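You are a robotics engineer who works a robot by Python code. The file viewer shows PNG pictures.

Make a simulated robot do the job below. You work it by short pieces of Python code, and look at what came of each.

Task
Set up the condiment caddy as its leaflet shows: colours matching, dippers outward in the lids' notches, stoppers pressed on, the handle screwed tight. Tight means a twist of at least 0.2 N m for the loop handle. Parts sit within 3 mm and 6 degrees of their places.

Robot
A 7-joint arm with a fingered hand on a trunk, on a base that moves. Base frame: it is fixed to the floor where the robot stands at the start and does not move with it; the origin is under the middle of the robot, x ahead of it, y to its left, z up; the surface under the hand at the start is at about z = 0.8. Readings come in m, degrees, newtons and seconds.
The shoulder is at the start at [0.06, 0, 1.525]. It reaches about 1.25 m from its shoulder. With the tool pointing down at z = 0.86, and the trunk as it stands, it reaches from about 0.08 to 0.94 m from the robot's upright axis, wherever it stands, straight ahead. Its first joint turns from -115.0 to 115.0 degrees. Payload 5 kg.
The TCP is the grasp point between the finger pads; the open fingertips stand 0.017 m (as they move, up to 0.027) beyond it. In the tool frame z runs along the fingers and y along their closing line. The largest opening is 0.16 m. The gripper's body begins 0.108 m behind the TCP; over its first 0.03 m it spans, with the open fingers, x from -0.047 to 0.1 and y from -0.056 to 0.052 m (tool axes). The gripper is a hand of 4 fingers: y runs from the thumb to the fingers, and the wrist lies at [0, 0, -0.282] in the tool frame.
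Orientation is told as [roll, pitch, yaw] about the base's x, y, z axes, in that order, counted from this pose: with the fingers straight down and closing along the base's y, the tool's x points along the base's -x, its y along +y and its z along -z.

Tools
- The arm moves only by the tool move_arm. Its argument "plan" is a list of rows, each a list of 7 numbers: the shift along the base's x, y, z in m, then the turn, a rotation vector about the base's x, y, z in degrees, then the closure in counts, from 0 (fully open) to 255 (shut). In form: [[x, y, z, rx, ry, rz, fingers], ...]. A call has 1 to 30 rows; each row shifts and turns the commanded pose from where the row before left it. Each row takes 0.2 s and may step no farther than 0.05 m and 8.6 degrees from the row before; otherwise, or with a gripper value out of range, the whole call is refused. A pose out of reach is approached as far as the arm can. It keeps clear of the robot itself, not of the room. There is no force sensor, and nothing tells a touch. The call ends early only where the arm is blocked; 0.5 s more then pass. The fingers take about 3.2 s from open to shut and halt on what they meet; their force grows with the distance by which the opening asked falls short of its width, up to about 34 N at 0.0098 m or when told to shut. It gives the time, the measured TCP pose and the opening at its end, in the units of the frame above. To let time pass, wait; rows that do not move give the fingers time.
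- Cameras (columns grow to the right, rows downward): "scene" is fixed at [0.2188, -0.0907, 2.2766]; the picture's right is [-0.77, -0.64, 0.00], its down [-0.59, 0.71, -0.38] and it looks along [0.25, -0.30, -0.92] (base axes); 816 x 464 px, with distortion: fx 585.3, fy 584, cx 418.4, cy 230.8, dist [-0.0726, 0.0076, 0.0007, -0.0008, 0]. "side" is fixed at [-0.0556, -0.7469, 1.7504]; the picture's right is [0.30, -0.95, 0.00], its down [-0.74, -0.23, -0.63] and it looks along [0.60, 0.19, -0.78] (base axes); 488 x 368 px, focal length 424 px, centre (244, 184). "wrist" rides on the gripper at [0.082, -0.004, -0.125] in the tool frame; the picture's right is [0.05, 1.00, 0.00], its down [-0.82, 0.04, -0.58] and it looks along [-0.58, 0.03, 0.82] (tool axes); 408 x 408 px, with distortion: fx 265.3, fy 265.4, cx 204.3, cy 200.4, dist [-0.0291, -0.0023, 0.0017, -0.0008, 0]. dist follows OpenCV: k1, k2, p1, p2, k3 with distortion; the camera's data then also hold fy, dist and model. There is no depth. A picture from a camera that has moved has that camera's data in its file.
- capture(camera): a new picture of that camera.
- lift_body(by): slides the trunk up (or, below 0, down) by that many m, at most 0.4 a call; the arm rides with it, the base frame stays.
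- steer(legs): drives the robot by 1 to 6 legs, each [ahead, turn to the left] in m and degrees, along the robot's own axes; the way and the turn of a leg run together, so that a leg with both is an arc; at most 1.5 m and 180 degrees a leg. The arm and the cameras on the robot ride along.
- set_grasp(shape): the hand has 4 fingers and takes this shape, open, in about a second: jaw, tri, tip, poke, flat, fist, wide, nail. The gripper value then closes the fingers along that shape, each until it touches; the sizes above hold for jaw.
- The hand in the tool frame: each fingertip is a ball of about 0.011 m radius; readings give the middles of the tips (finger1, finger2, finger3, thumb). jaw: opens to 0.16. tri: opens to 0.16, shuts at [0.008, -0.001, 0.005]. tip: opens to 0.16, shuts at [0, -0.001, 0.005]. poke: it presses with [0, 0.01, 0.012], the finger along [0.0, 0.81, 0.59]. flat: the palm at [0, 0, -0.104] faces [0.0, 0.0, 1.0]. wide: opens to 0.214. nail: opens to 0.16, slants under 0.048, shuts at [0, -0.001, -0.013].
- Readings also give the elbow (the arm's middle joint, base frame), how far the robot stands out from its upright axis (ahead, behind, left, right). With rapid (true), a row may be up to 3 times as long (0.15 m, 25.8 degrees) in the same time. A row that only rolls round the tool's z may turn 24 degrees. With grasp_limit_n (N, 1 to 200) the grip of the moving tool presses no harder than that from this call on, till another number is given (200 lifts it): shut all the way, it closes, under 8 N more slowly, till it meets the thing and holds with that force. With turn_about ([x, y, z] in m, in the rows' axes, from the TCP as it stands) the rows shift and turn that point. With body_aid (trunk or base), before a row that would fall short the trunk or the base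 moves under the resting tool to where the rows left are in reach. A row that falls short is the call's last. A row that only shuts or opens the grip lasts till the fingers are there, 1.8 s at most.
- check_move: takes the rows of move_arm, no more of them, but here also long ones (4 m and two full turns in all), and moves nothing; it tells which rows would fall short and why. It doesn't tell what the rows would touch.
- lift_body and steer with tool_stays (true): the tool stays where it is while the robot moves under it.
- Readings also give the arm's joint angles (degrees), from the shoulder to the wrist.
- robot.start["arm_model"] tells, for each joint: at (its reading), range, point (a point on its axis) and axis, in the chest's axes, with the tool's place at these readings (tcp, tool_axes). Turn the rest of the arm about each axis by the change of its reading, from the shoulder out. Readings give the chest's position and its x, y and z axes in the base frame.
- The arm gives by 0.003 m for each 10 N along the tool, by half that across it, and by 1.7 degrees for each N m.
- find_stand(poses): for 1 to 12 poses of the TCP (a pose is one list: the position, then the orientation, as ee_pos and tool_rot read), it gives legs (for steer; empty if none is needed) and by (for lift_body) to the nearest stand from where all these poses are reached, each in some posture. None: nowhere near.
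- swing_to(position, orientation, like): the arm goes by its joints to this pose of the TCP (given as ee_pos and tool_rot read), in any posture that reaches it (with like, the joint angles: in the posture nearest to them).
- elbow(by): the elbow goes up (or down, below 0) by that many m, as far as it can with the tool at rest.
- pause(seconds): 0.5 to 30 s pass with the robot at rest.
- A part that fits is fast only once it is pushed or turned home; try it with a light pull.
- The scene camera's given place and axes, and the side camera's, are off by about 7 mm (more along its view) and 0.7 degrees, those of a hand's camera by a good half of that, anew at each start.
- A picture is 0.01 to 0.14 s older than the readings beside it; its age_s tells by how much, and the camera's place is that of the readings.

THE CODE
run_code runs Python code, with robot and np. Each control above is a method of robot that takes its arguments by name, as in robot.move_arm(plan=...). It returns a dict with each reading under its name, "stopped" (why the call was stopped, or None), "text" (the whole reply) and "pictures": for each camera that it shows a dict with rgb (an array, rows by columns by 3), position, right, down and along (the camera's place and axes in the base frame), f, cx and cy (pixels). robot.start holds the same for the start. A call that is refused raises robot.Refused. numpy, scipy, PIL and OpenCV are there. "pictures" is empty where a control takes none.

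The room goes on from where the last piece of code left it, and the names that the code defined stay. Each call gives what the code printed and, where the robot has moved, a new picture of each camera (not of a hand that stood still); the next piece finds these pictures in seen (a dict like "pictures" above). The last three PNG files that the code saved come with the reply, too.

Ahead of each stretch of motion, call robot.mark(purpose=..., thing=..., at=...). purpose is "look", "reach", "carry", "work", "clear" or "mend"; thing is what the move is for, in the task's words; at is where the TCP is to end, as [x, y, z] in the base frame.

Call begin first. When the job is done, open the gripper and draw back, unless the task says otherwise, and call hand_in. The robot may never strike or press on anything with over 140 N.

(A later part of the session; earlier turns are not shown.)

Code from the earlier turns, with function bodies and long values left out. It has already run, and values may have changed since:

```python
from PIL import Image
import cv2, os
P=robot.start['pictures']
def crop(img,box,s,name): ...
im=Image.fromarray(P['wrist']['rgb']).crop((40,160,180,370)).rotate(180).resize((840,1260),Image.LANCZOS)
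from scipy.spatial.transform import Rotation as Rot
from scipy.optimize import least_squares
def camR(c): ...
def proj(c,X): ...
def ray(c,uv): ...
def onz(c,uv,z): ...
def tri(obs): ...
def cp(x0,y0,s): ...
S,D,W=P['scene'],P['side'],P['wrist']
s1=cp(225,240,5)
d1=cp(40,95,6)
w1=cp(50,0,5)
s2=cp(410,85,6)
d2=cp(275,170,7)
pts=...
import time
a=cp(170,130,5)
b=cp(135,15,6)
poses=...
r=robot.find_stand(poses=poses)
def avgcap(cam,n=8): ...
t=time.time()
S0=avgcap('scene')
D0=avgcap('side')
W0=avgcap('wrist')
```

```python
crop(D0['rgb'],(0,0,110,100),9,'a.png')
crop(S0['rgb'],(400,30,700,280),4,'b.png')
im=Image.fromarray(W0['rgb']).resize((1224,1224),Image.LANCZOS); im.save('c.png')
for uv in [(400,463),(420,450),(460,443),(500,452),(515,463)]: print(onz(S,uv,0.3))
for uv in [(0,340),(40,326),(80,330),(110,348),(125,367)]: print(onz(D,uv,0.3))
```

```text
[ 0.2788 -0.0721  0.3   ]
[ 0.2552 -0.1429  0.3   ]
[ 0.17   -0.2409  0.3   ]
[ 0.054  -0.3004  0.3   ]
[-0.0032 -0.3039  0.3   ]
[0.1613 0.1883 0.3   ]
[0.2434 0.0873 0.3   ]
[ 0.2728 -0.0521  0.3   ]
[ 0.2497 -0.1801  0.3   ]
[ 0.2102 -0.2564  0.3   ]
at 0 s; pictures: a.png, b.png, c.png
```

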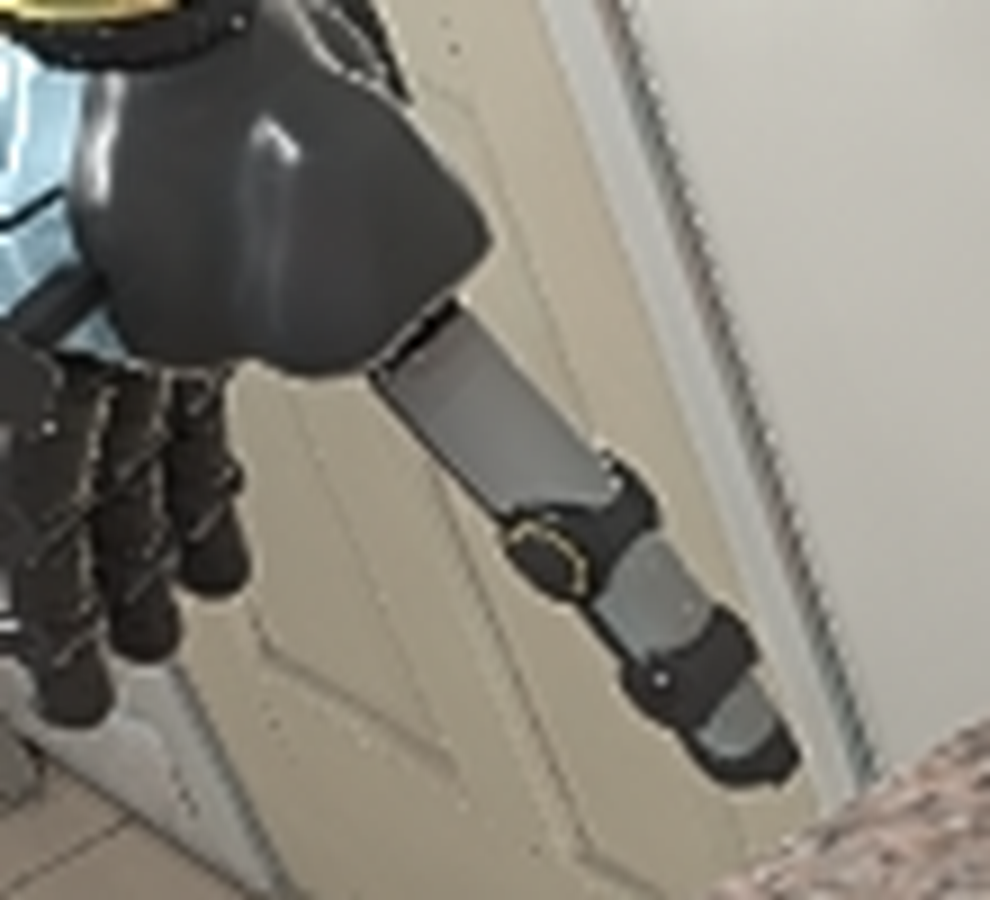

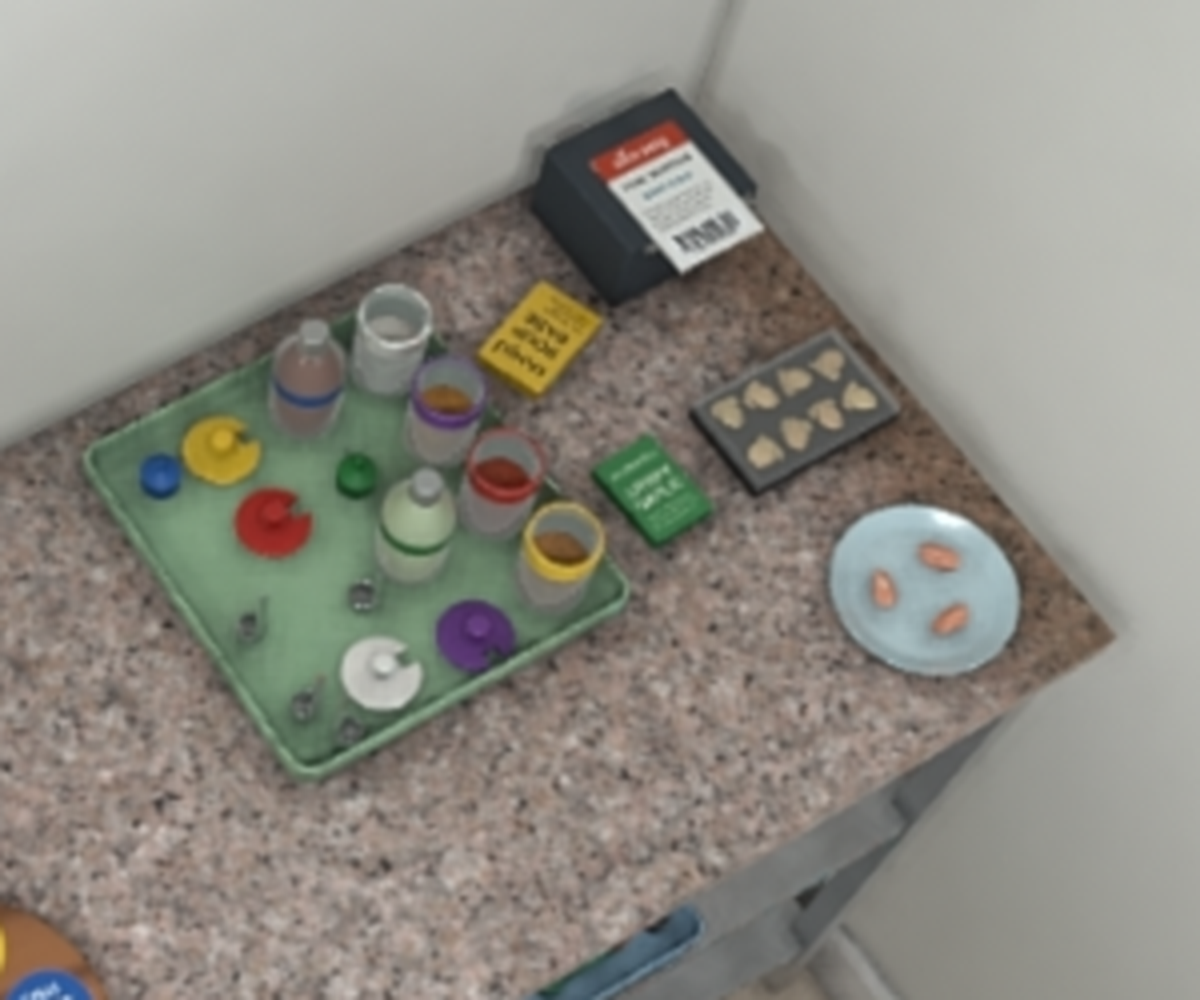

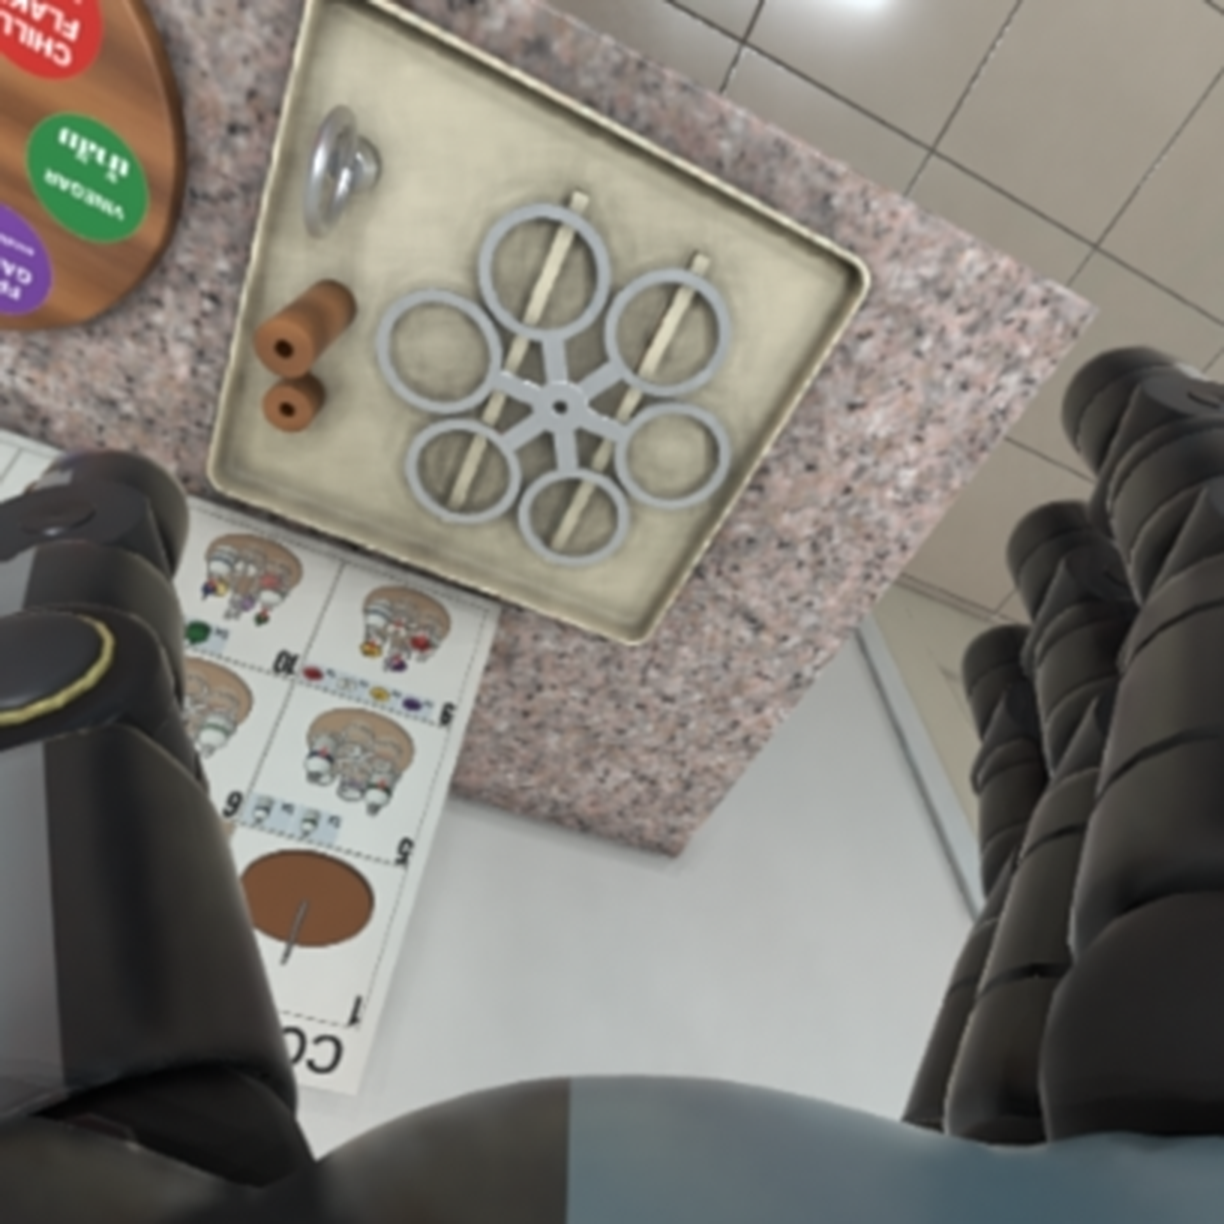

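```python
R0=np.diag([-1.,1,-1])
def Rt(rpy): return Rot.from_euler('xyz',rpy,degrees=True).as_matrix()@R0
def rpy_of(R): return Rot.from_matrix(R@R0.T).as_euler('xyz',degrees=True)
def Ry(yaw): return Rt([0,0,yaw])
st=dict(p=np.array([0.6104,-0.0508,1.1342]),R=Ry(0),g=0,r=robot.start)
def gw(w): return float(np.clip(255*(1-w/0.16),0,255))
LOG=[]
def show(r):
    print('t',r['time_s'],'stop',r['stopped'],'pos',r['ee_pos'],'rot',r['tool_rot'],'w',r['grip_width'],'| cmd',st['p'].round(4),rpy_of(st['R']).round(1))
    print('  tips',r['fingertips'],'J',r['joint angles'],'elb',r['elbow'])
def mkrows(wps,v=0.04,wdeg=7.5,g=None,ease=True,blend=0.03):
    # wps: list of (p,R,g); smooth path through them
    ps=[st['p']]+[np.array(w[0],float) for w in wps]
    Rs=[st['R']]+[w[1] if w[1] is not None else None for w in wps]
    gs=[st['g']]+[w[2] if len(w)>2 else None for w in wps]
    for i in range(1,len(ps)):
        if Rs[i] is None: Rs[i]=Rs[i-1]
        if gs[i] is None: gs[i]=gs[i-1]
    vs=[v]*len(wps) if np.isscalar(v) else v
    rows=[];pp=ps[0];RR=Rs[0]
    for i in range(1,len(ps)):
        d=ps[i]-ps[i-1]; rv=Rot.from_matrix(Rs[i]@Rs[i-1].T).as_rotvec()
        n=max(np.linalg.norm(d)/vs[i-1],np.degrees(np.linalg.norm(rv))/wdeg,1e-9)
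        first=(i==1 and ease and n>1.5); last=(i==len(ps)-1 and ease and n>1.5)
        N=int(np.ceil(n-1e-6+0.5*first+0.5*last)); N=max(N,1)
        wts=np.ones(N)
        if first: wts[0]=0.5
        if last: wts[-1]=0.5
        s=np.cumsum(wts)/wts.sum()
        for a in s:
            p=ps[i-1]+a*d; R=Rot.from_rotvec(rv*a).as_matrix()@Rs[i-1]
            rows.append(list(p-pp)+list(np.degrees(Rot.from_matrix(R@RR.T).as_rotvec()))+[float(gs[i])])
            pp=p;RR=R
    return [[float(x) for x in r] for r in rows],pp,RR,gs[-1]
def go(wps,v=0.04,wdeg=7.5,check=False,**kw):
    rows,p,R,g=mkrows(wps,v,wdeg)
    if check:
        print(len(rows),robot.check_move(plan=rows[:30])['text']); return
    for i in range(0,len(rows),30):
        r=robot.move_arm(plan=rows[i:i+30],**kw)
        if r['stopped']: break
    st.update(p=p,R=R,g=g,r=r)
    if r['stopped'] or np.linalg.norm(np.array(r['ee_pos'])-p)>0.006:
        print('!!!!',r['text'])
    LOG.append((p.copy(),R.copy(),np.array(r['ee_pos']),np.array(r['tool_rot'])))
    show(r); return r
def grip(g,n=1,**kw):
    r=robot.move_arm(plan=[[0,0,0,0,0,0,float(g)]]*n,**kw); st.update(g=g,r=r); show(r); return r
V={}
def snap(name,n=6,cams=('wrist',)):
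    out=None
    for cam in cams:
        c=avgcap(cam,n if cam=='wrist' else 2); r=st['r']
        c.update(ee=np.array(r['ee_pos']),rot=np.array(r['tool_rot']),cp=st['p'].copy(),cR=st['R'].copy(),tips=np.array(r['fingertips']),J=np.array(r['joint angles']))
        V[name+('' if cam=='wrist' else '_'+cam)]=c
        if out is None: out=c
    return out
def big(c,name='a.png',s=3,box=None):
    im=Image.fromarray(c['rgb'])
    if box: im=im.crop(box)
    im.resize((int(im.width*s),int(im.height*s)),Image.LANCZOS).save(name)
W0.update(ee=np.array(robot.start['ee_pos']),rot=np.array(robot.start['tool_rot']),cp=st['p'].copy(),cR=st['R'].copy(),tips=np.array(robot.start['fingertips']),J=np.array(robot.start['joint angles'])); V['w0']=W0
robot.mark(purpose='reach',thing='short spacer',at=[0.70,-0.222,0.825])
r=robot.set_grasp(shape='tip'); show(r)
go([([0.66,-0.235,1.02],Ry(-20),gw(0.06))])
c=snap('w1'); big(c); print({k:c[k] for k in ['position','right','down','along']})
```

```text
t 0.9 stop None pos [0.6105, -0.0508, 1.1342] rot [-0.2, 0.0, 0.0] w 0.16 | cmd [ 0.6104 -0.0508  1.1342] [0. 0. 0.]
  tips [[0.03, 0.1182, -0.0093], [0.0003, 0.0901, 0.0065], [-0.0299, 0.1174, -0.0091], [0.0005, -0.0929, 0.0042]] J [-6.0, 46.0, -13.4, 118.9, 31.7, 18.5, -123.8] elb [0.4451, 0.0294, 1.8414]
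t 2.8 stop None pos [0.6604, -0.2333, 1.0174] rot [0.1, 0.3, -20.1] w 0.0715 | cmd [ 0.66  -0.235  1.02 ] [  0.   0. -20.]
  tips [[0.0302, 0.1243, -0.0146], [0.0001, 0.0423, 0.0051], [-0.0301, 0.1249, -0.0149], [-0.0003, -0.0523, 0.0045]] J [10.4, 62.9, -14.0, 100.0, 35.8, 22.0, -120.7] elb [0.5162, -0.0935, 1.7149]
{'position': array([ 0.5823, -0.2099,  1.1422]), 'right': array([0.2944, 0.9557, 0.0013]), 'down': array([ 0.7829, -0.242 ,  0.5732]), 'along': array([ 0.5481, -0.1677, -0.8195])}
at 3 s; pictures: scene, wrist, side, a.png
```

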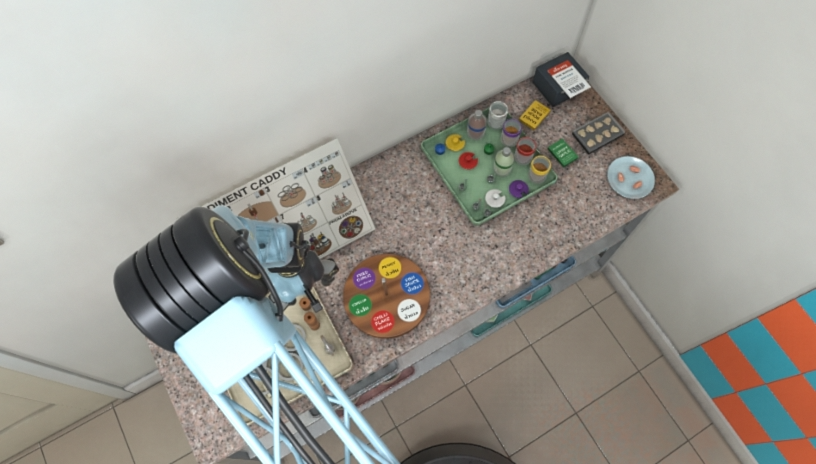

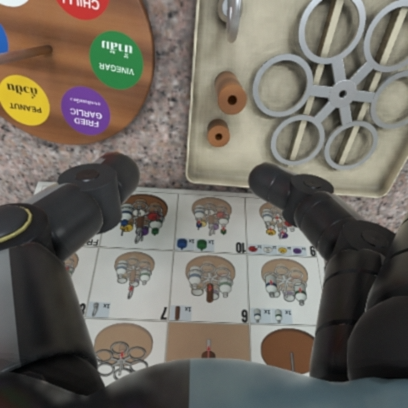

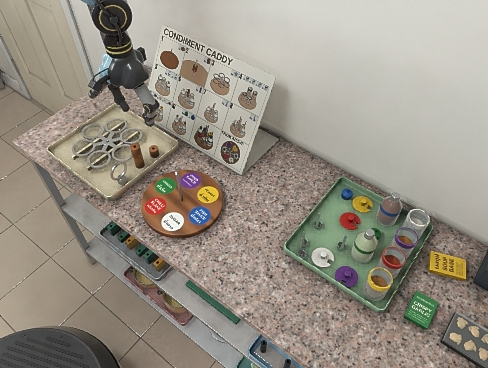

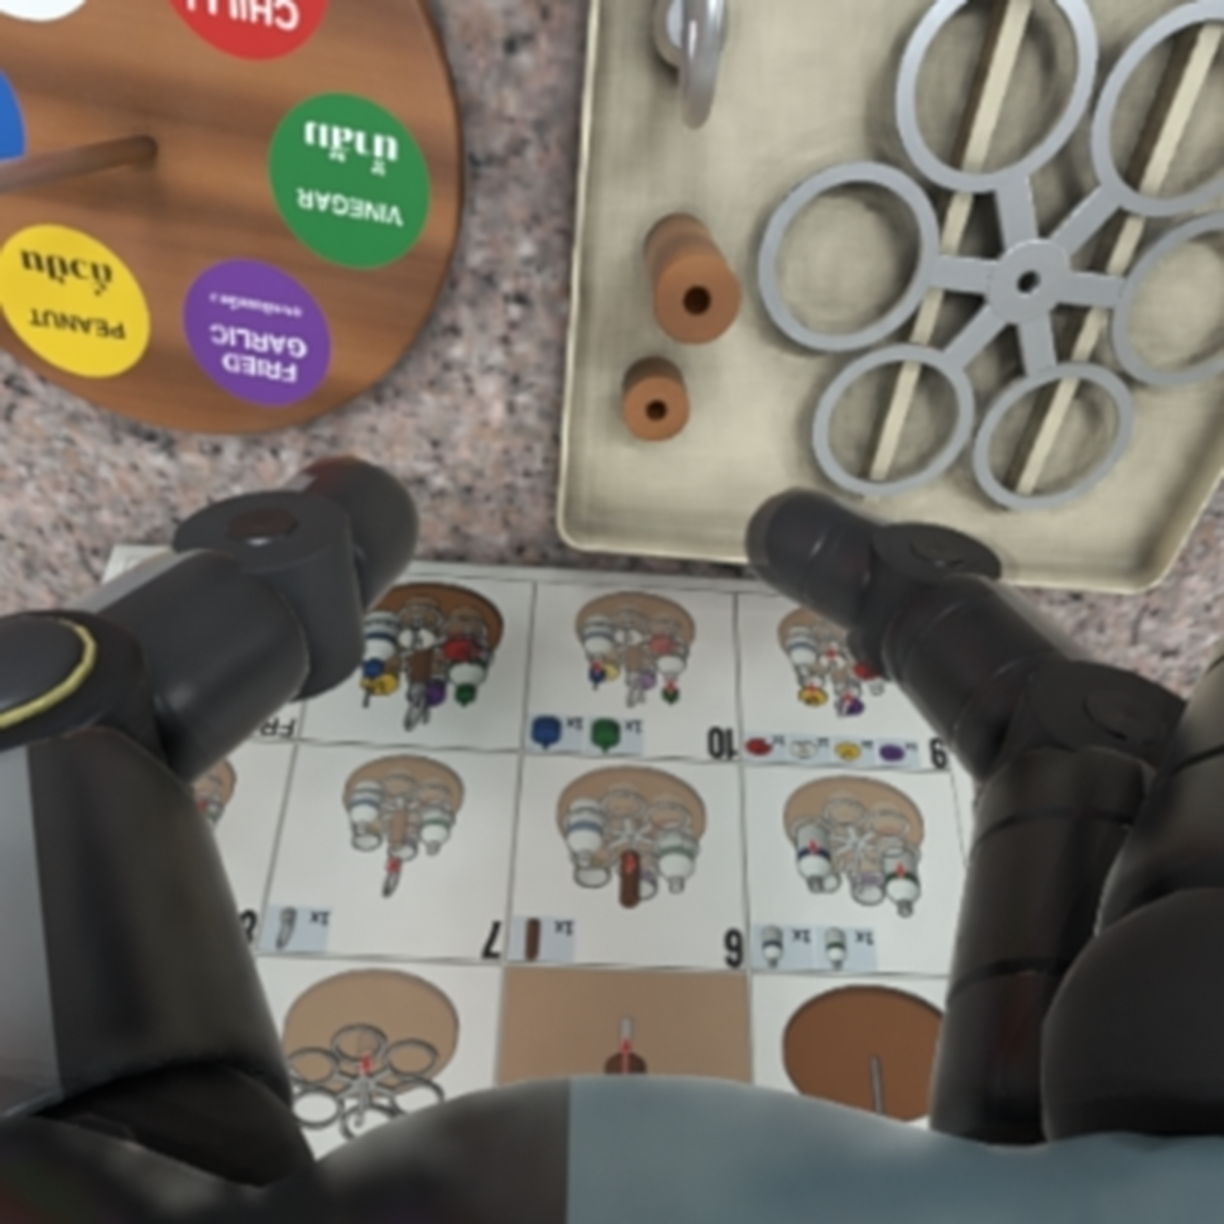

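```python
r=robot.capture(camera='wrist'); print({k:v for k,v in r.items() if k!='pictures'})
for k,c in V.items():
    R=Rt(c['rot']); print(k,R.T@(c['position']-c['ee']),'\n',camR(c)@R)
print(seen['wrist']['position'],seen['wrist']['along'])
c=V['w1']
for t in c['tips']: print(proj(c,c['ee']+Rt(c['rot'])@t)*3)
for k in ['short','long','hub','green','purple','yellow','rodbase']:
    print(k,proj(c,tri(pts[k][:2])[0])*3)
im=Image.fromarray(c['rgb']).crop((60,185,330,370)).rotate(180).resize((1350,925),Image.LANCZOS); im.save('a.png')
```

```text
{'stopped': None, 'text': 'taken', 'taken': ''}
w0 [ 0.0818 -0.0044 -0.1242] 
 [[ 0.0527  0.9986 -0.0024]
 [-0.8154  0.0417 -0.5774]
 [-0.5765  0.0324  0.8165]]
w1 [ 0.082  -0.0046 -0.1244] 
 [[ 0.052   0.9986  0.0007]
 [-0.8154  0.0428 -0.5774]
 [-0.5766  0.0294  0.8165]]
[ 0.5823 -0.2099  1.1422] [ 0.5481 -0.1677 -0.8195]
[[1397.4572  505.5275]]
[[832.4914 570.7558]]
[[1222.8462  768.8849]]
[[341.3372 552.4894]]
short [[680.6207 394.5616]]
long [[723.5093 282.7301]]
hub [[1048.6525  261.3138]]
green [[376.3912 176.7209]]
purple [[290.5152 328.5293]]
yellow [[108.1104 300.7569]]
rodbase [[176.9122 141.383 ]]
at 3 s; pictures: a.png
```

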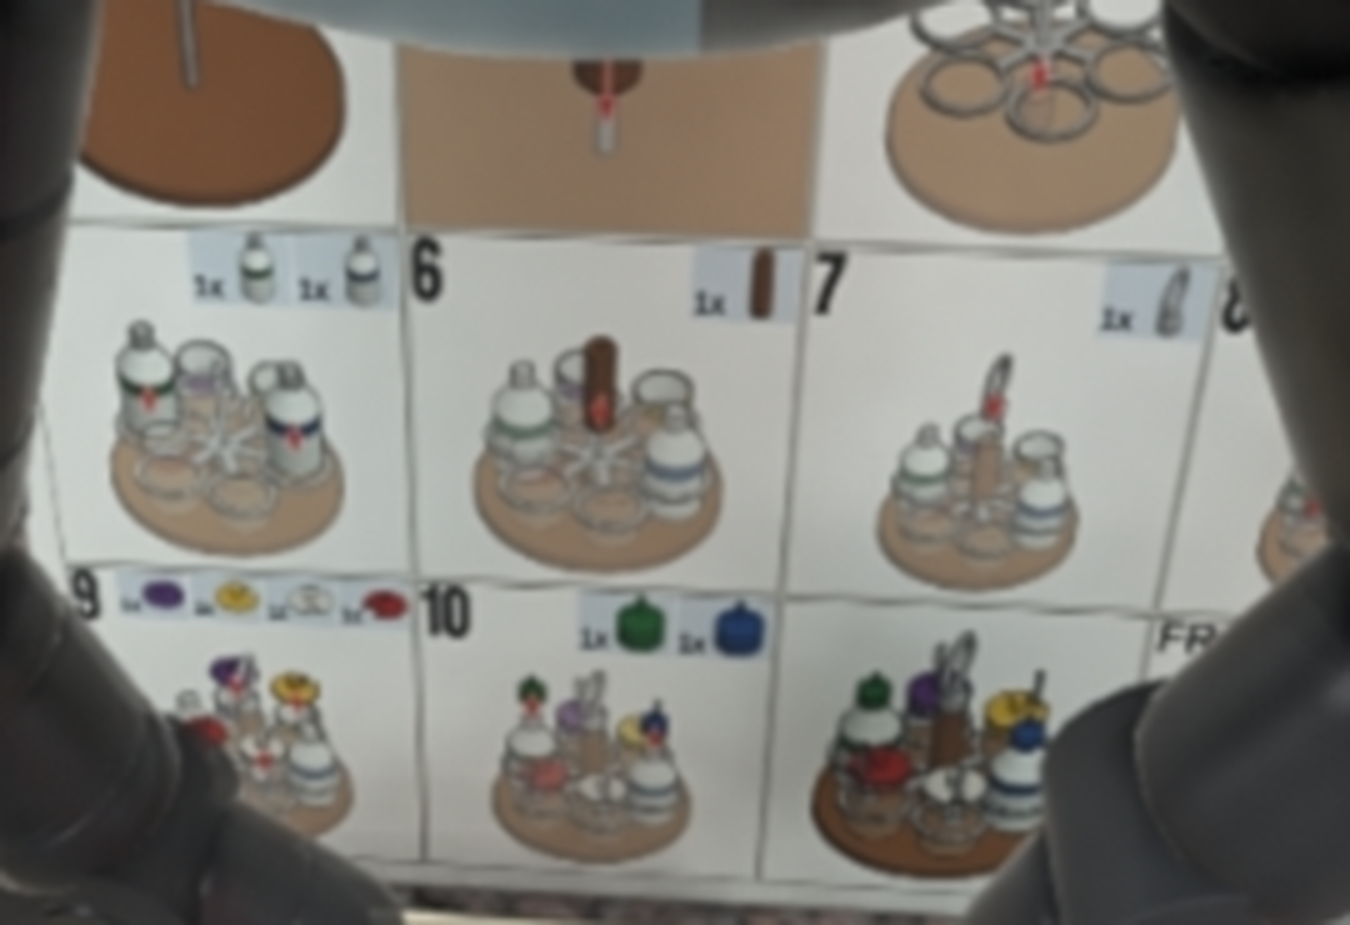

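```python
from scipy.ndimage import map_coordinates, gaussian_filter
from scipy.sparse import lil_matrix
V['S']=S0; V['D']=D0
def orth(R): u,s,vt=np.linalg.svd(R); return u@vt
Mn_R=orth(camR(V['w1'])@Rt(V['w1']['rot'])); Mn_t=np.array([0.082,-0.0044,-0.1243])   # nominal mount (cam rows in tool axes)
def rv(v): return Rot.from_rotvec(v).as_matrix()
def withpose(c,pos,Rc):
    d={k:c[k] for k in c}; d['position']=pos; d['right'],d['down'],d['along']=Rc; return d
def tool_of(c):
    Rtool=camR(c).T@Mn_R; return c['position']-Rtool@Mn_t,Rtool
CAL=dict(m=np.zeros(6),S=np.zeros(6),D=np.zeros(6),zt=0.79)
DP={}
def cam_fixed(c,d): return withpose(c,c['position']+d[:3],camR(c)@rv(d[3:]).T)
def cam_wrist(c,m,d):
    p,R=tool_of(c); p=p+d[:3]; R=rv(d[3:])@R
    return withpose(c,p+R@(Mn_t+m[:3]),Mn_R@rv(m[3:]).T@R.T)
def kind(k): return 'S' if (k=='S' or k.endswith('_scene')) else 'D' if (k=='D' or k.endswith('_side')) else 'w'
def C(k):
    kk=kind(k)
    return cam_wrist(V[k],CAL['m'],DP.get(k,np.zeros(6))) if kk=='w' else cam_fixed(V[k],CAL[kk])
def toolpose(k):
    p,R=tool_of(V[k]); d=DP.get(k,np.zeros(6)); return p+d[:3],rv(d[3:])@R
PT={}  # name -> list of (view,uv)
for k,o in pts.items(): PT[k]=[('S' if c is S else 'D' if c is D else 'w0',uv) for c,uv in o]
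for k,uv in dict(short=(656,409),long=(696,299),hub=(1027,281),green=(349,181),purple=(257,332),yellow=(73,301),rodbase=(147,149)).items(): PT[k].append(('w1',np.array(uv)/3))
PT['green'].append(('w0',np.array([87,177])/3))
def BA(views,PT,GP=[],verbose=True,sp=0.001,sr=0.15):
    wv=[k for k in views if kind(k)=='w']; names=[k for k in PT if sum(v in views for v,_ in PT[k])>=2]
    X0=np.array([tri([(C(v),uv) for v,uv in PT[k] if v in views])[0] for k in names]).reshape(-1,3)
    x0=np.concatenate([CAL['m'],CAL['S'],CAL['D'],[CAL['zt']]]+[DP.get(k,np.zeros(6)) for k in wv]+[X0.ravel()])
    n0=19+6*len(wv)
    byv={v:[(i,uv) for i,k in enumerate(names) for vv,uv in PT[k] if vv==v] for v in views}
    def cams(x): return {k:(cam_wrist(V[k],x[:6],x[19+6*wv.index(k):25+6*wv.index(k)]) if kind(k)=='w' else cam_fixed(V[k],x[6:12] if kind(k)=='S' else x[12:18])) for k in views}
    rad=np.radians
    def f(x,parts=False):
        cs=cams(x); X=x[n0:].reshape(-1,3); a=[];b=[]
        for v in views:
            if byv[v]: a.append(((proj(cs[v],X[[i for i,_ in byv[v]]])-np.array([uv for _,uv in byv[v]]))/0.4).ravel())
        for va,ua,vb,ub,sg in GP:
            if va in views and vb in views:
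                b.append(((proj(cs[vb],np.atleast_2d(onz(cs[va],ua,x[18])))-ub)/sg).ravel())
        pr=[x[:3]/0.004,x[3:6]/rad(0.4),x[6:9]/0.008,x[9:12]/rad(0.7),x[12:15]/0.008,x[15:18]/rad(0.7)]
        for i in range(len(wv)): pr+=[x[19+6*i:22+6*i]/sp,x[22+6*i:25+6*i]/rad(sr)]
        a=np.concatenate(a) if a else np.zeros(0); b=np.concatenate(b) if b else np.zeros(0); pr=np.concatenate(pr)
        if parts: return a,b,pr
        rob=lambda e:e/ (1+(e/2)**2)**0.25
        return np.concatenate([rob(a),rob(b),pr])
    s=least_squares(f,x0,x_scale=0.001); x=s.x
    CAL.update(m=x[:6],S=x[6:12],D=x[12:18],zt=x[18])
    for i,k in enumerate(wv): DP[k]=x[19+6*i:25+6*i]
    cov=np.linalg.inv(s.jac.T@s.jac); sd=np.sqrt(np.diag(cov))
    X=dict(zip(names,x[n0:].reshape(-1,3)))
    if verbose:
        a,b,pr=f(x,True); print('rms',np.sqrt((a**2).mean()) if len(a) else 0,np.sqrt((b**2).mean()) if len(b) else 0,len(b)//2)
        fm=lambda d:(np.r_[d[:3]*1000,np.degrees(d[3:])]).round(2)
        print('mount',fm(x[:6]),'sd',fm(sd[:6])); print('S',fm(x[6:12]),'D',fm(x[12:18]),'zt',x[18].round(4),sd[18].round(4))
        for k in wv: print(k,fm(DP[k]))
    return X
X=BA(['S','D','w0','w1'],PT)
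for k in X: print(k,X[k])
def ortho(k,z,x0,x1,y0,y1,res,cam=None):
    c=cam or C(k); xs=np.arange(x1,x0,-res); ys=np.arange(y1,y0,-res)
    G=np.stack(list(np.meshgrid(xs,ys,indexing='ij'))+[np.full((len(xs),len(ys)),z)],-1)
    Pn=G.reshape(-1,3); uv=proj(c,Pn); d=(Pn-c['position']); dz=d@c['along']; ok=dz>0.6*np.linalg.norm(d,axis=1)
    uv[~ok]=-50
    uv=uv.reshape(len(xs),len(ys),2).astype(np.float32)-0.5
    im=cv2.remap(V[k]['rgbf'],uv[...,0],uv[...,1],cv2.INTER_CUBIC,borderValue=(0,0,0))
    return im,G
ims=[np.clip(ortho(k,CAL['zt'],0.35,1.0,-0.6,0.25,0.001)[0],0,255).astype(np.uint8) for k in ['S','D','w0','w1']]
Image.fromarray(np.vstack([np.hstack(ims[:2]),np.hstack(ims[2:])])).save('a.png')
```

```text
Traceback (most recent call last):
  File "code9", line 60, in <module>
    X=BA(['S','D','w0','w1'],PT)
  File "code9", line 52, in BA
    cov=np.linalg.inv(s.jac.T@s.jac); sd=np.sqrt(np.diag(cov))
numpy.linalg.LinAlgError: Singular matrix
at 3 s; pictures: none, as the robot has not moved
```

```python
def ortho(k,z,x0,x1,y0,y1,res,cam=None):
    c=cam or C(k); xs=np.arange(x1,x0,-res); ys=np.arange(y1,y0,-res)
    G=np.stack(list(np.meshgrid(xs,ys,indexing='ij'))+[np.full((len(xs),len(ys)),z)],-1)
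    Pn=G.reshape(-1,3); uv=proj(c,Pn); d=(Pn-c['position']); dz=d@c['along']; ok=dz>0.6*np.linalg.norm(d,axis=1)
    uv[~ok]=-50
    uv=uv.reshape(len(xs),len(ys),2).astype(np.float32)-0.5
    im=cv2.remap(V[k]['rgbf'],uv[...,0],uv[...,1],cv2.INTER_CUBIC,borderValue=(0,0,0))
    return im,G
print(CAL,DP)
ims=[np.clip(ortho(k,CAL['zt'],0.35,1.0,-0.6,0.25,0.001)[0],0,255).astype(np.uint8) for k in ['S','D','w0','w1']]
Image.fromarray(np.vstack([np.hstack(ims[:2]),np.hstack(ims[2:])])).save('a.png')
```

```text
{'m': array([-0.0002,  0.0026,  0.0007, -0.006 ,  0.0021, -0.0054]), 'S': array([-0.0001, -0.0022, -0.0017,  0.002 , -0.0057, -0.0188]), 'D': array([-0.0003, -0.0005,  0.0046,  0.0026,  0.002 , -0.0064]), 'zt': np.float64(99.59667938135405)} {'w0': array([-0.0003,  0.0001, -0.0005,  0.0008,  0.0011, -0.0002]), 'w1': array([ 0.0003, -0.0001,  0.0004, -0.0003, -0.0007,  0.0008])}
at 3 s; pictures: a.png
```

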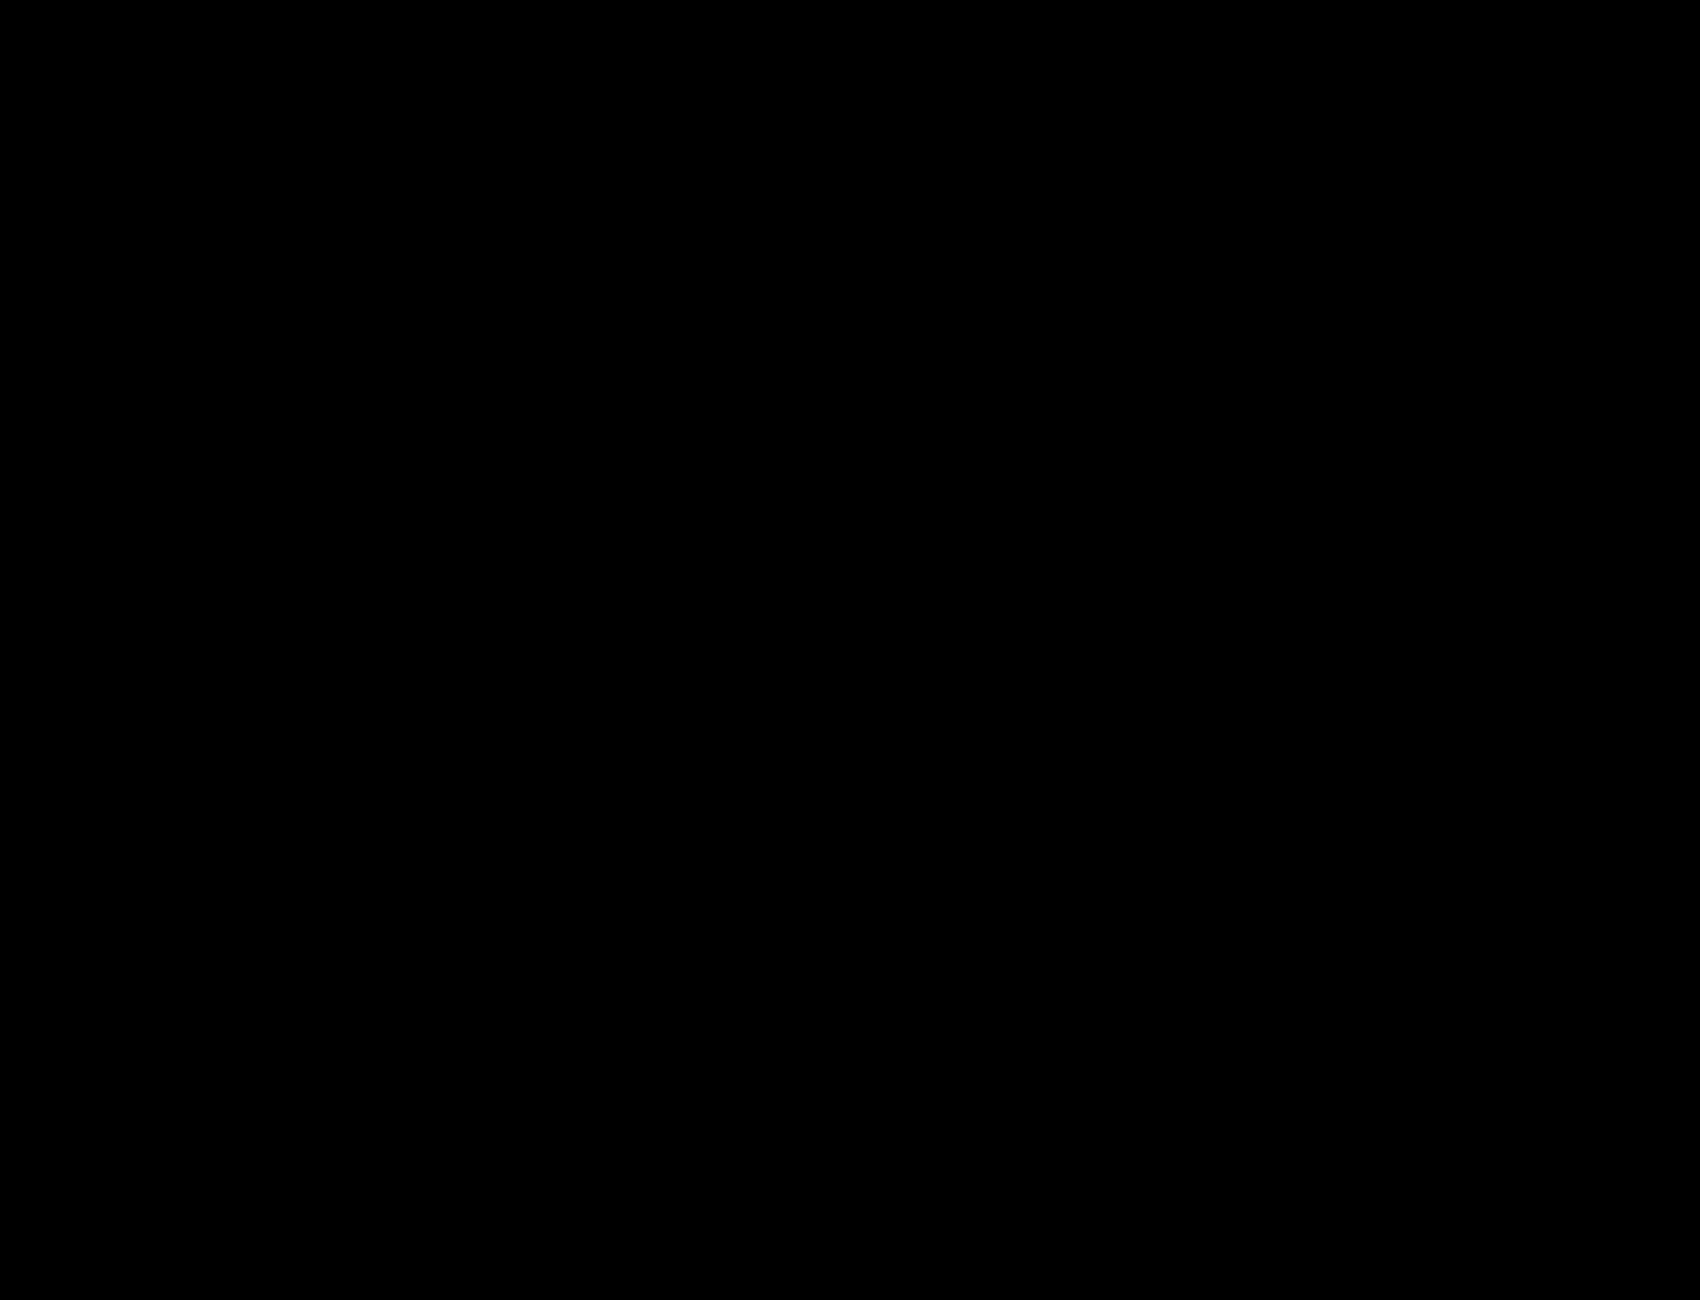

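```python
CAL['zt']=0.793
nvec=np.array([0.9397,-0.342]); uvec=np.array([0.342,0.9397])
_oc={}
BX=(0.1,1.1,-1.35,0.3,0.001)
def gmask(im):
    g=im.mean(2); m=cv2.blur(im,(7,7)); sd=np.sqrt(np.maximum(cv2.blur(g*g,(13,13))-cv2.blur(g,(13,13))**2,0)); mm=m.mean(2)+1e-3
    rg=(m[...,0]-m[...,1])/mm; gb=(m[...,1]-m[...,2])/mm
    return ((rg>0.015)&(rg<0.30)&(gb>-0.04)&(gb<0.15)&(mm>60)&(mm<190)&(sd>3)).astype(np.float32)
def prep(k):
    im,G=ortho(k,CAL['zt'],*BX); m=gmask(im)
    nn=G[...,:2]@nvec; m*=((nn>0.52)&(nn<1.0))
    return im.mean(2),m,G
def gmatch(a,b,h=16,sr=7,step=20,thr=0.8,maxn=60,cache=None):
    cache={} if cache is None else cache
    for k in (a,b):
        if k not in cache: cache[k]=prep(k)
    A,ma,G=cache[a]; B,mb,_=cache[b]
    fx=kind(a)!='w' or kind(b)!='w'
    if fx: h=22
    bl=lambda I,k:gaussian_filter(I,(1.5 if fx else 0.7) if kind(k)=='w' else 0.5)-gaussian_filter(I,6)
    A=bl(A,a);B=bl(B,b); mm=cv2.blur(ma*mb,(2*h+7,2*h+7)); ua=[];ub=[];sc=[];dd=[]
    for i in range(h+sr,A.shape[0]-h-sr,step):
        for j in range(h+sr,A.shape[1]-h-sr,step):
            if mm[i,j]<0.9: continue
            r=cv2.matchTemplate(B[i-h-sr:i+h+sr+1,j-h-sr:j+h+sr+1],A[i-h:i+h+1,j-h:j+h+1],cv2.TM_CCOEFF_NORMED)
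            y,x=np.unravel_index(r.argmax(),r.shape)
            if r[y,x]<thr or y in(0,2*sr) or x in (0,2*sr): continue
            dy=y-sr+0.5*(r[y-1,x]-r[y+1,x])/(r[y-1,x]-2*r[y,x]+r[y+1,x]); dx=x-sr+0.5*(r[y,x-1]-r[y,x+1])/(r[y,x-1]-2*r[y,x]+r[y,x+1])
            ua.append(G[i,j]); ub.append(G[i,j]-np.array([dy,dx,0])*BX[4]); sc.append(r[y,x]); dd.append((dy,dx))
    if len(ua)<2: return None
    ua=np.array(ua);ub=np.array(ub); idx=np.unique(np.linspace(0,len(ua)-1,min(maxn,len(ua))).astype(int))
    print(a,b,len(ua),np.mean(sc).round(2),np.median(dd,0).round(1),np.std(dd,0).round(1))
    return (a,proj(C(a),ua[idx]),b,proj(C(b),ub[idx]),0.2 if kind(b)!='w' else 0.25)
import inspect
cache={}
GP=[g for g in [gmatch(a,b,cache=cache,maxn=(150 if a=='D' else 60)) for a,b in [('D','S'),('w0','S'),('w0','D'),('w1','S'),('w1','D'),('w1','w0')]] if g]
X=BA(['S','D','w0','w1'],PT,GP)
for k in X: print(k,X[k])
ims=[np.clip(ortho(k,CAL['zt'],0.35,1.0,-0.6,0.25,0.001)[0],0,255).astype(np.uint8) for k in ['S','D','w0','w1']]
Image.fromarray(np.vstack([np.hstack(ims[:2]),np.hstack(ims[2:])])).save('a.png')
```

```text
D S 341 0.89 [1.3 0.3] [0.4 0.2]
w0 S 22 0.93 [ 4.6 -1.1] [1.7 0.9]
w0 D 106 0.91 [3.5 0.3] [1.7 0.7]
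w1 S 19 0.93 [ 1.1 -1.1] [0.5 0.7]
w1 D 9 0.87 [ 0.9 -1.5] [1.5 1.2]
w1 w0 16 0.94 [-0.2  0.9] [0.6 0.7]
rms 0.47132971987435435 0.3302062476306025 276
mount [-2.09  3.03  0.13 -0.28  0.32 -0.37] sd [3.07 3.02 3.57 0.12 0.14 0.27]
S [-4.67 -2.13 -1.89  0.08 -0.55 -0.99] D [-4.26  0.83  2.55  0.08 -0.23 -0.36] zt 0.7965 0.0049
w0 [-0.34  0.09 -0.72  0.01  0.04 -0.  ]
w1 [ 0.48 -0.07  0.71  0.02  0.01  0.05]
rodtop [ 0.5608 -0.3745  0.9334]
rodbase [ 0.5619 -0.375   0.8154]
short [ 0.7075 -0.2236  0.8286]
long [ 0.6551 -0.1992  0.8812]
hub [ 0.7016 -0.0703  0.8192]
green [ 0.5941 -0.3099  0.8153]
purple [ 0.6335 -0.3715  0.815 ]
yellow [ 0.6    -0.436   0.8152]
blue [ 0.5275 -0.44    0.8151]
white [ 0.4884 -0.3783  0.815 ]
red [ 0.5221 -0.3133  0.8155]
jw [ 0.651  -0.9885  0.8699]
jp [ 0.5865 -0.9628  0.87  ]
jr [ 0.5206 -0.9383  0.8696]
jy [ 0.4546 -0.9126  0.8719]
bb [ 0.6765 -0.9212  0.9037]
bg [ 0.5454 -0.8711  0.9021]
ly [ 0.701 -0.854  0.823]
lr [ 0.6355 -0.8286  0.8246]
lw [ 0.5044 -0.7797  0.8222]
lp [ 0.4706 -0.8443  0.8247]
sb [ 0.7216 -0.8079  0.814 ]
at 3 s; pictures: a.png
```

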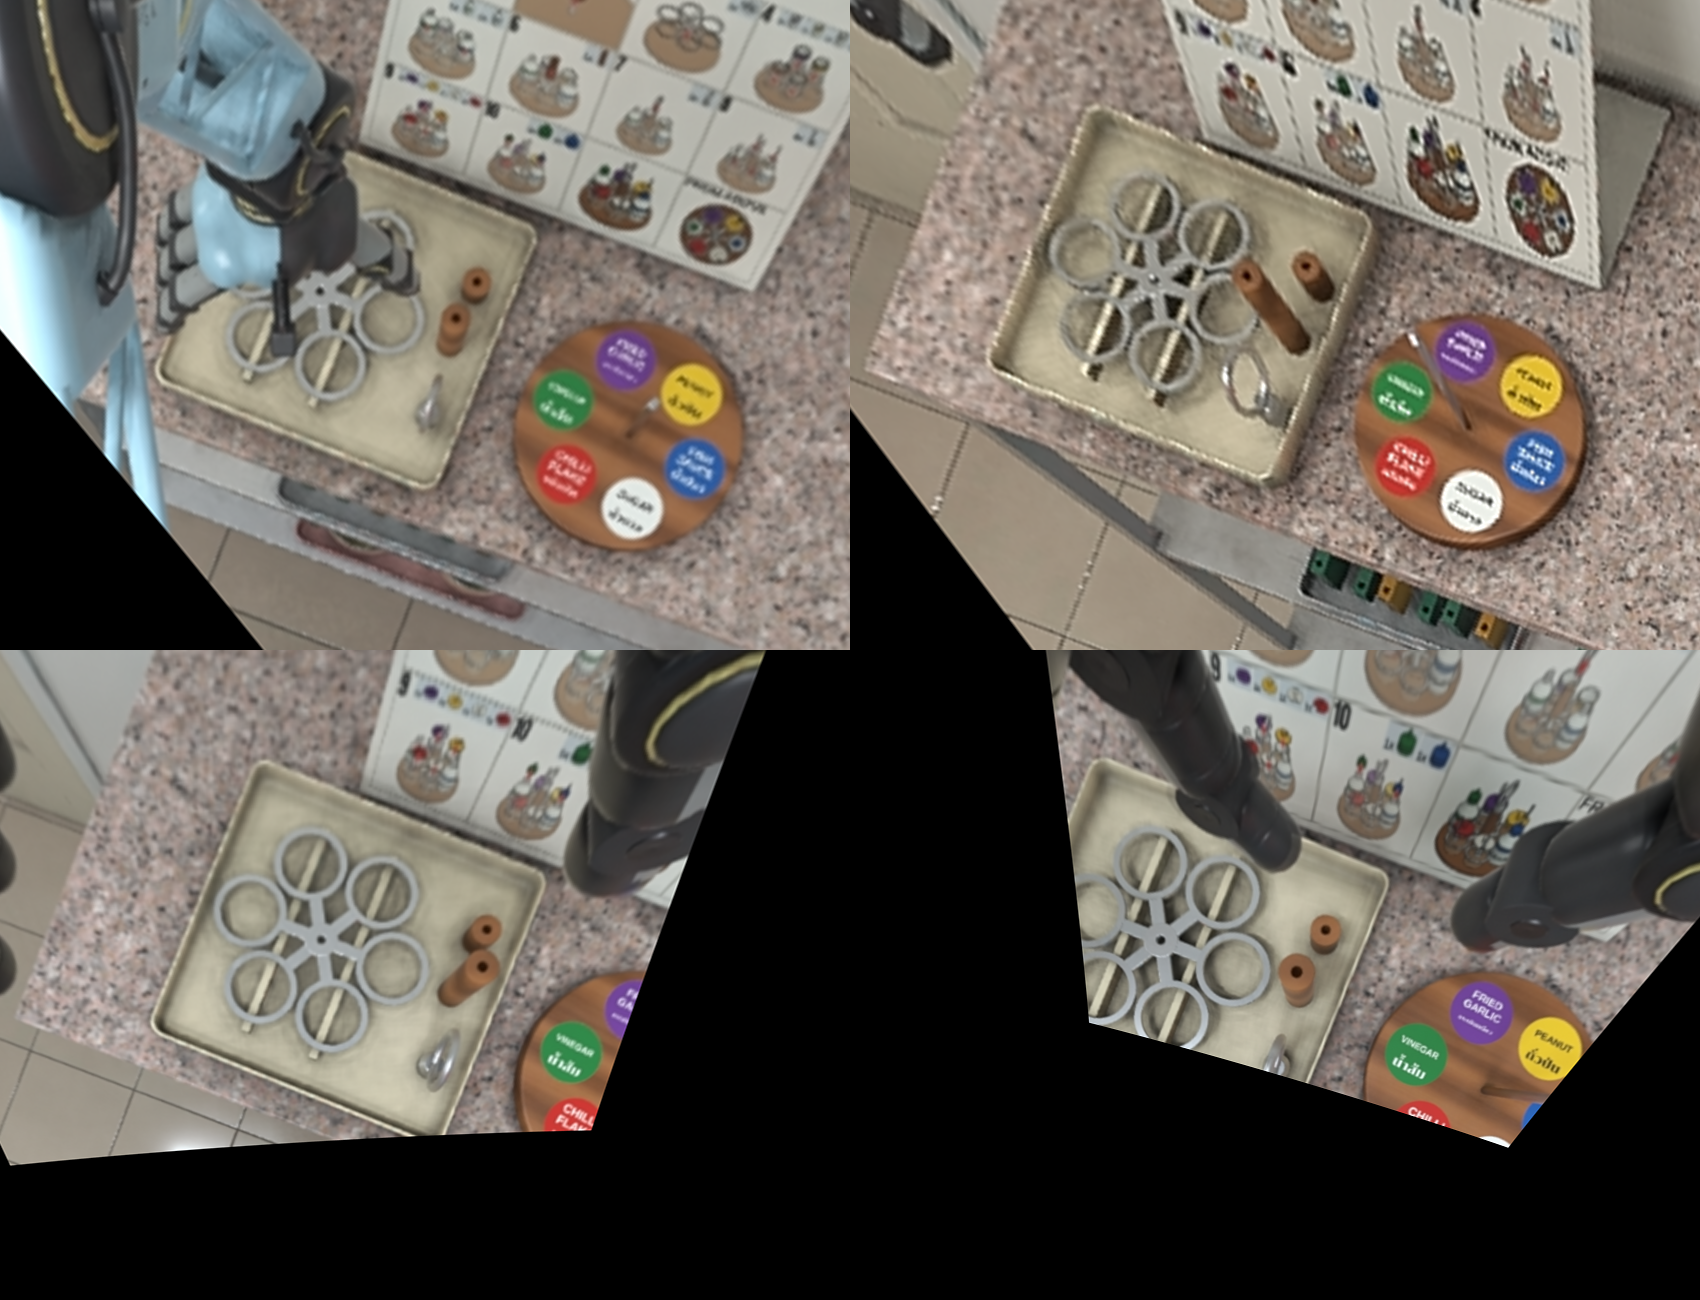

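```python
from PIL import ImageDraw
def basis(n):
    n=np.array(n,float); n/=np.linalg.norm(n); a=np.array([1.,0,0])-n*n[0]; a/=np.linalg.norm(a); return a,np.cross(n,a),n
def circ(Cn,r,th,n=(0,0,1)):
    a,b,_=basis(n); return np.array(Cn)+r*(np.outer(np.cos(th),a)+np.outer(np.sin(th),b))
def samp(img,uv):
    u=(uv[...,0]-0.5).astype(np.float32); v=(uv[...,1]-0.5).astype(np.float32)
    return cv2.remap(img,u,v,cv2.INTER_CUBIC,borderMode=cv2.BORDER_REPLICATE)
def edge_search(img,uv,nrm,k=2.0,pol=0,ming=4):
    s=np.arange(-k-0.75,k+0.76,0.25); Q=uv[:,None]+nrm[:,None]*s[None,:,None]
    tg=np.stack([-nrm[:,1],nrm[:,0]],1)
    pr=sum(samp(img,Q+tg[:,None]*o) for o in (-0.6,0,0.6))/3
    g=(pr[:,4:]-pr[:,:-4]); ss=s[2:-2]
    if np.isscalar(pol): m=np.linalg.norm(g,axis=2) if pol==0 else pol*g.sum(2)/3**.5
    else: m=g@(np.array(pol)/np.linalg.norm(pol))
    i=m[:,1:-1].argmax(1)+1; j=np.arange(len(uv)); a,b,c=m[j,i-1],m[j,i],m[j,i+1]
    ok=(b>=a)&(b>=c)&(b>ming); off=ss[i]+0.25*0.5*(a-c)/np.minimum(a-2*b+c,-1e-6)
    H,Wd=img.shape[:2]; ok&=(uv[:,0]>3)&(uv[:,0]<Wd-3)&(uv[:,1]>3)&(uv[:,1]<H-3)
    return uv+nrm*off[:,None],ok
# a model is f(params,view)-> list of (3D points array, 3D tangent array, outward ref, polarity)
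def curve_circle(Cn,r,N=40,n=(0,0,1),arc=None,pol=0):
    th=np.linspace(0,2*np.pi,N,endpoint=False) if arc is None else np.radians(np.linspace(arc[0],arc[1],N))
    return circ(Cn,r,th,n),circ(Cn,r,th+1e-3,n),circ(Cn,r*1.01,th,n),pol
def curve_line(A,B,out,N=12,pol=0):
    A=np.array(A);B=np.array(B); Pn=A+np.outer(np.linspace(0,1,N),B-A); return Pn,Pn+(B-A)*1e-3,Pn+np.array(out)*1e-4,pol
def curve_sil(c,A,B,r,N=10,pol=0,sides=(1,-1)):
    A=np.array(A,float);B=np.array(B,float); ax=(B-A)/np.linalg.norm(B-A); d=c['position']-A; d-=ax*(d@ax); L=np.linalg.norm(d); d/=L; t=np.cross(ax,d); ca=r/L
    return [curve_line(A+r*o,B+r*o,o,N,pol) for o in [d*ca+s*t*np.sqrt(1-ca*ca) for s in sides]]
def near_arc(c,Cn,half=80,far=False):
    d=c['position']-np.array(Cn); a=np.degrees(np.arctan2(d[1],d[0]))+180*far; return (a-half,a+half)
def fit(model,x0,views,ks=(3,2,1.5),prior=None,draw=None,verbose=True,cams=None,masks=None,ming=4):
    x=np.array(x0,float); cams=cams or {v:C(v) for v in views}
    def pr(x,v):
        cs=model(x,cams[v],v); return [(proj(cams[v],q[0]),q) for q in cs]
    for k in ks:
        obs={}
        for v in views:
            L=[]
            for uv,q in pr(x,v):
                t=proj(cams[v],q[1])-uv; t/=np.linalg.norm(t,axis=1,keepdims=True)+1e-12; nr=np.stack([-t[:,1],t[:,0]],1)
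                nr*=np.sign(((proj(cams[v],q[2])-uv)*nr).sum(1)+1e-12)[:,None]
                e,ok=edge_search(V[v]['rgbf'],uv,nr,k,q[3],ming)
                if masks and v in masks: ok&=masks[v](e)
                L.append((e,nr,ok))
            obs[v]=L
        def f(x,raw=False):
            r=np.concatenate([(((uv-e)*nr).sum(1))[ok] for v in views for (uv,q),(e,nr,ok) in zip(pr(x,v),obs[v])])
            if raw: return r
            r=r/0.3; r=np.sign(r)*np.sqrt(np.log1p(r*r))
            return np.r_[r,prior(x)] if prior else r
        s=least_squares(f,x,x_scale=0.001,diff_step=None); x=s.x
    r=f(x,True); sd=np.sqrt(np.diag(np.linalg.pinv(s.jac.T@s.jac)))
    if verbose: print('x',np.round(x,4),'sd(mm)',(sd*1000).round(2),'n',len(r),'mad px',np.median(np.abs(r)).round(2))
    if draw:
        tiles=[]
        for v in views:
            al=np.vstack([uv for uv,q in pr(x,v)]); H,Wd=V[v]['rgb'].shape[:2]
            lo=np.maximum(np.floor(al.min(0)-10),0).astype(int); hi=np.minimum(np.ceil(al.max(0)+10),[Wd,H]).astype(int)
            T=600 if len(views)>1 else 1000
            sc=T/max(hi-lo); im=Image.fromarray(V[v]['rgb']).crop((*lo,*hi)).resize((int((hi-lo)[0]*sc),int((hi-lo)[1]*sc)),Image.BICUBIC); dr=ImageDraw.Draw(im)
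            for (uv,q),(e,nr,ok) in zip(pr(x,v),obs[v]):
                for a in (uv-lo)*sc: dr.ellipse([a[0]-1.5,a[1]-1.5,a[0]+1.5,a[1]+1.5],fill=(0,255,255))
                for a in (e[ok]-lo)*sc: dr.ellipse([a[0]-1,a[1]-1,a[0]+1,a[1]+1],fill=(255,0,255))
            t=Image.new('RGB',(T,T)); t.paste(im); tiles.append(np.array(t))
        if len(tiles)>2:
            if len(tiles)%2: tiles.append(tiles[0]*0)
            h=len(tiles)//2; out=np.vstack([np.hstack(tiles[:h]),np.hstack(tiles[h:])])
        else: out=np.hstack(tiles)
        Image.fromarray(out).save(draw)
    return x
def m_spacer(x,c,v):
    top=np.array(x[:3]); bot=top-[0,0,x[5]]
    return [curve_circle(top,x[3],24,arc=near_arc(c,top,85,True)),curve_circle(top,x[4],20,pol=1),curve_circle(bot,x[3],16,arc=near_arc(c,bot,80))]+curve_sil(c,top,bot,x[3],8)
xs_=fit(m_spacer,[*X['short'],0.0135,0.004,0.029],['w0','w1','D','S'],draw='a.png')
xl_=fit(m_spacer,[*X['long'],0.0135,0.004,0.081],['w0','w1','D','S'])
def m_spots(x,c,v):
    return [curve_circle([x[0]+x[3]*np.cos(x[4]+i*np.pi/3),x[1]+x[3]*np.sin(x[4]+i*np.pi/3),x[2]],x[5],30) for i in range(6)]
xb=fit(m_spots,[0.561,-0.375,0.815,0.0725,0.047,0.03],['w0','w1','D','S'],draw='b.png')
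def m_rack(x,c,v):
    L=[]
    for i in range(6):
        a=x[4]+i*np.pi/3; Cn=[x[0]+x[3]*np.cos(a),x[1]+x[3]*np.sin(a),x[2]]
        L+=[curve_circle(Cn,x[5],16,arc=near_arc(c,Cn,80),pol=(-1,0,1.5)),curve_circle(Cn,x[6],16,arc=near_arc(c,Cn,80,True),pol=(1,0,-1.5))]
    return L+[curve_circle(x[:3],x[7],16,pol=1)]
xr=fit(m_rack,[*X['hub'],0.0725,np.radians(9),0.028,0.035,0.004],['w0','w1','D'],draw='c.png',ming=2)
```

```text
x [ 0.7079 -0.2236  0.8285  0.0139  0.004   0.0269] sd(mm) [0.1  0.06 0.23 0.06 0.07 0.37] n 297 mad px 0.1
x [ 0.6558 -0.1992  0.8809  0.0139  0.0041  0.0795] sd(mm) [0.07 0.05 0.23 0.05 0.06 0.4 ] n 298 mad px 0.14
x [ 0.5615 -0.3751  0.8148  0.0732  0.0452  0.0294] sd(mm) [0.05 0.07 0.13 0.05 0.69 0.04] n 494 mad px 0.22
x [ 0.7022 -0.0699  0.819   0.0731  0.137   0.0282  0.0346  0.0039] sd(mm) [0.06 0.05 0.15 0.04 0.48 0.05 0.06 0.09] n 572 mad px 0.11
at 3 s; pictures: a.png, b.png, c.png
```

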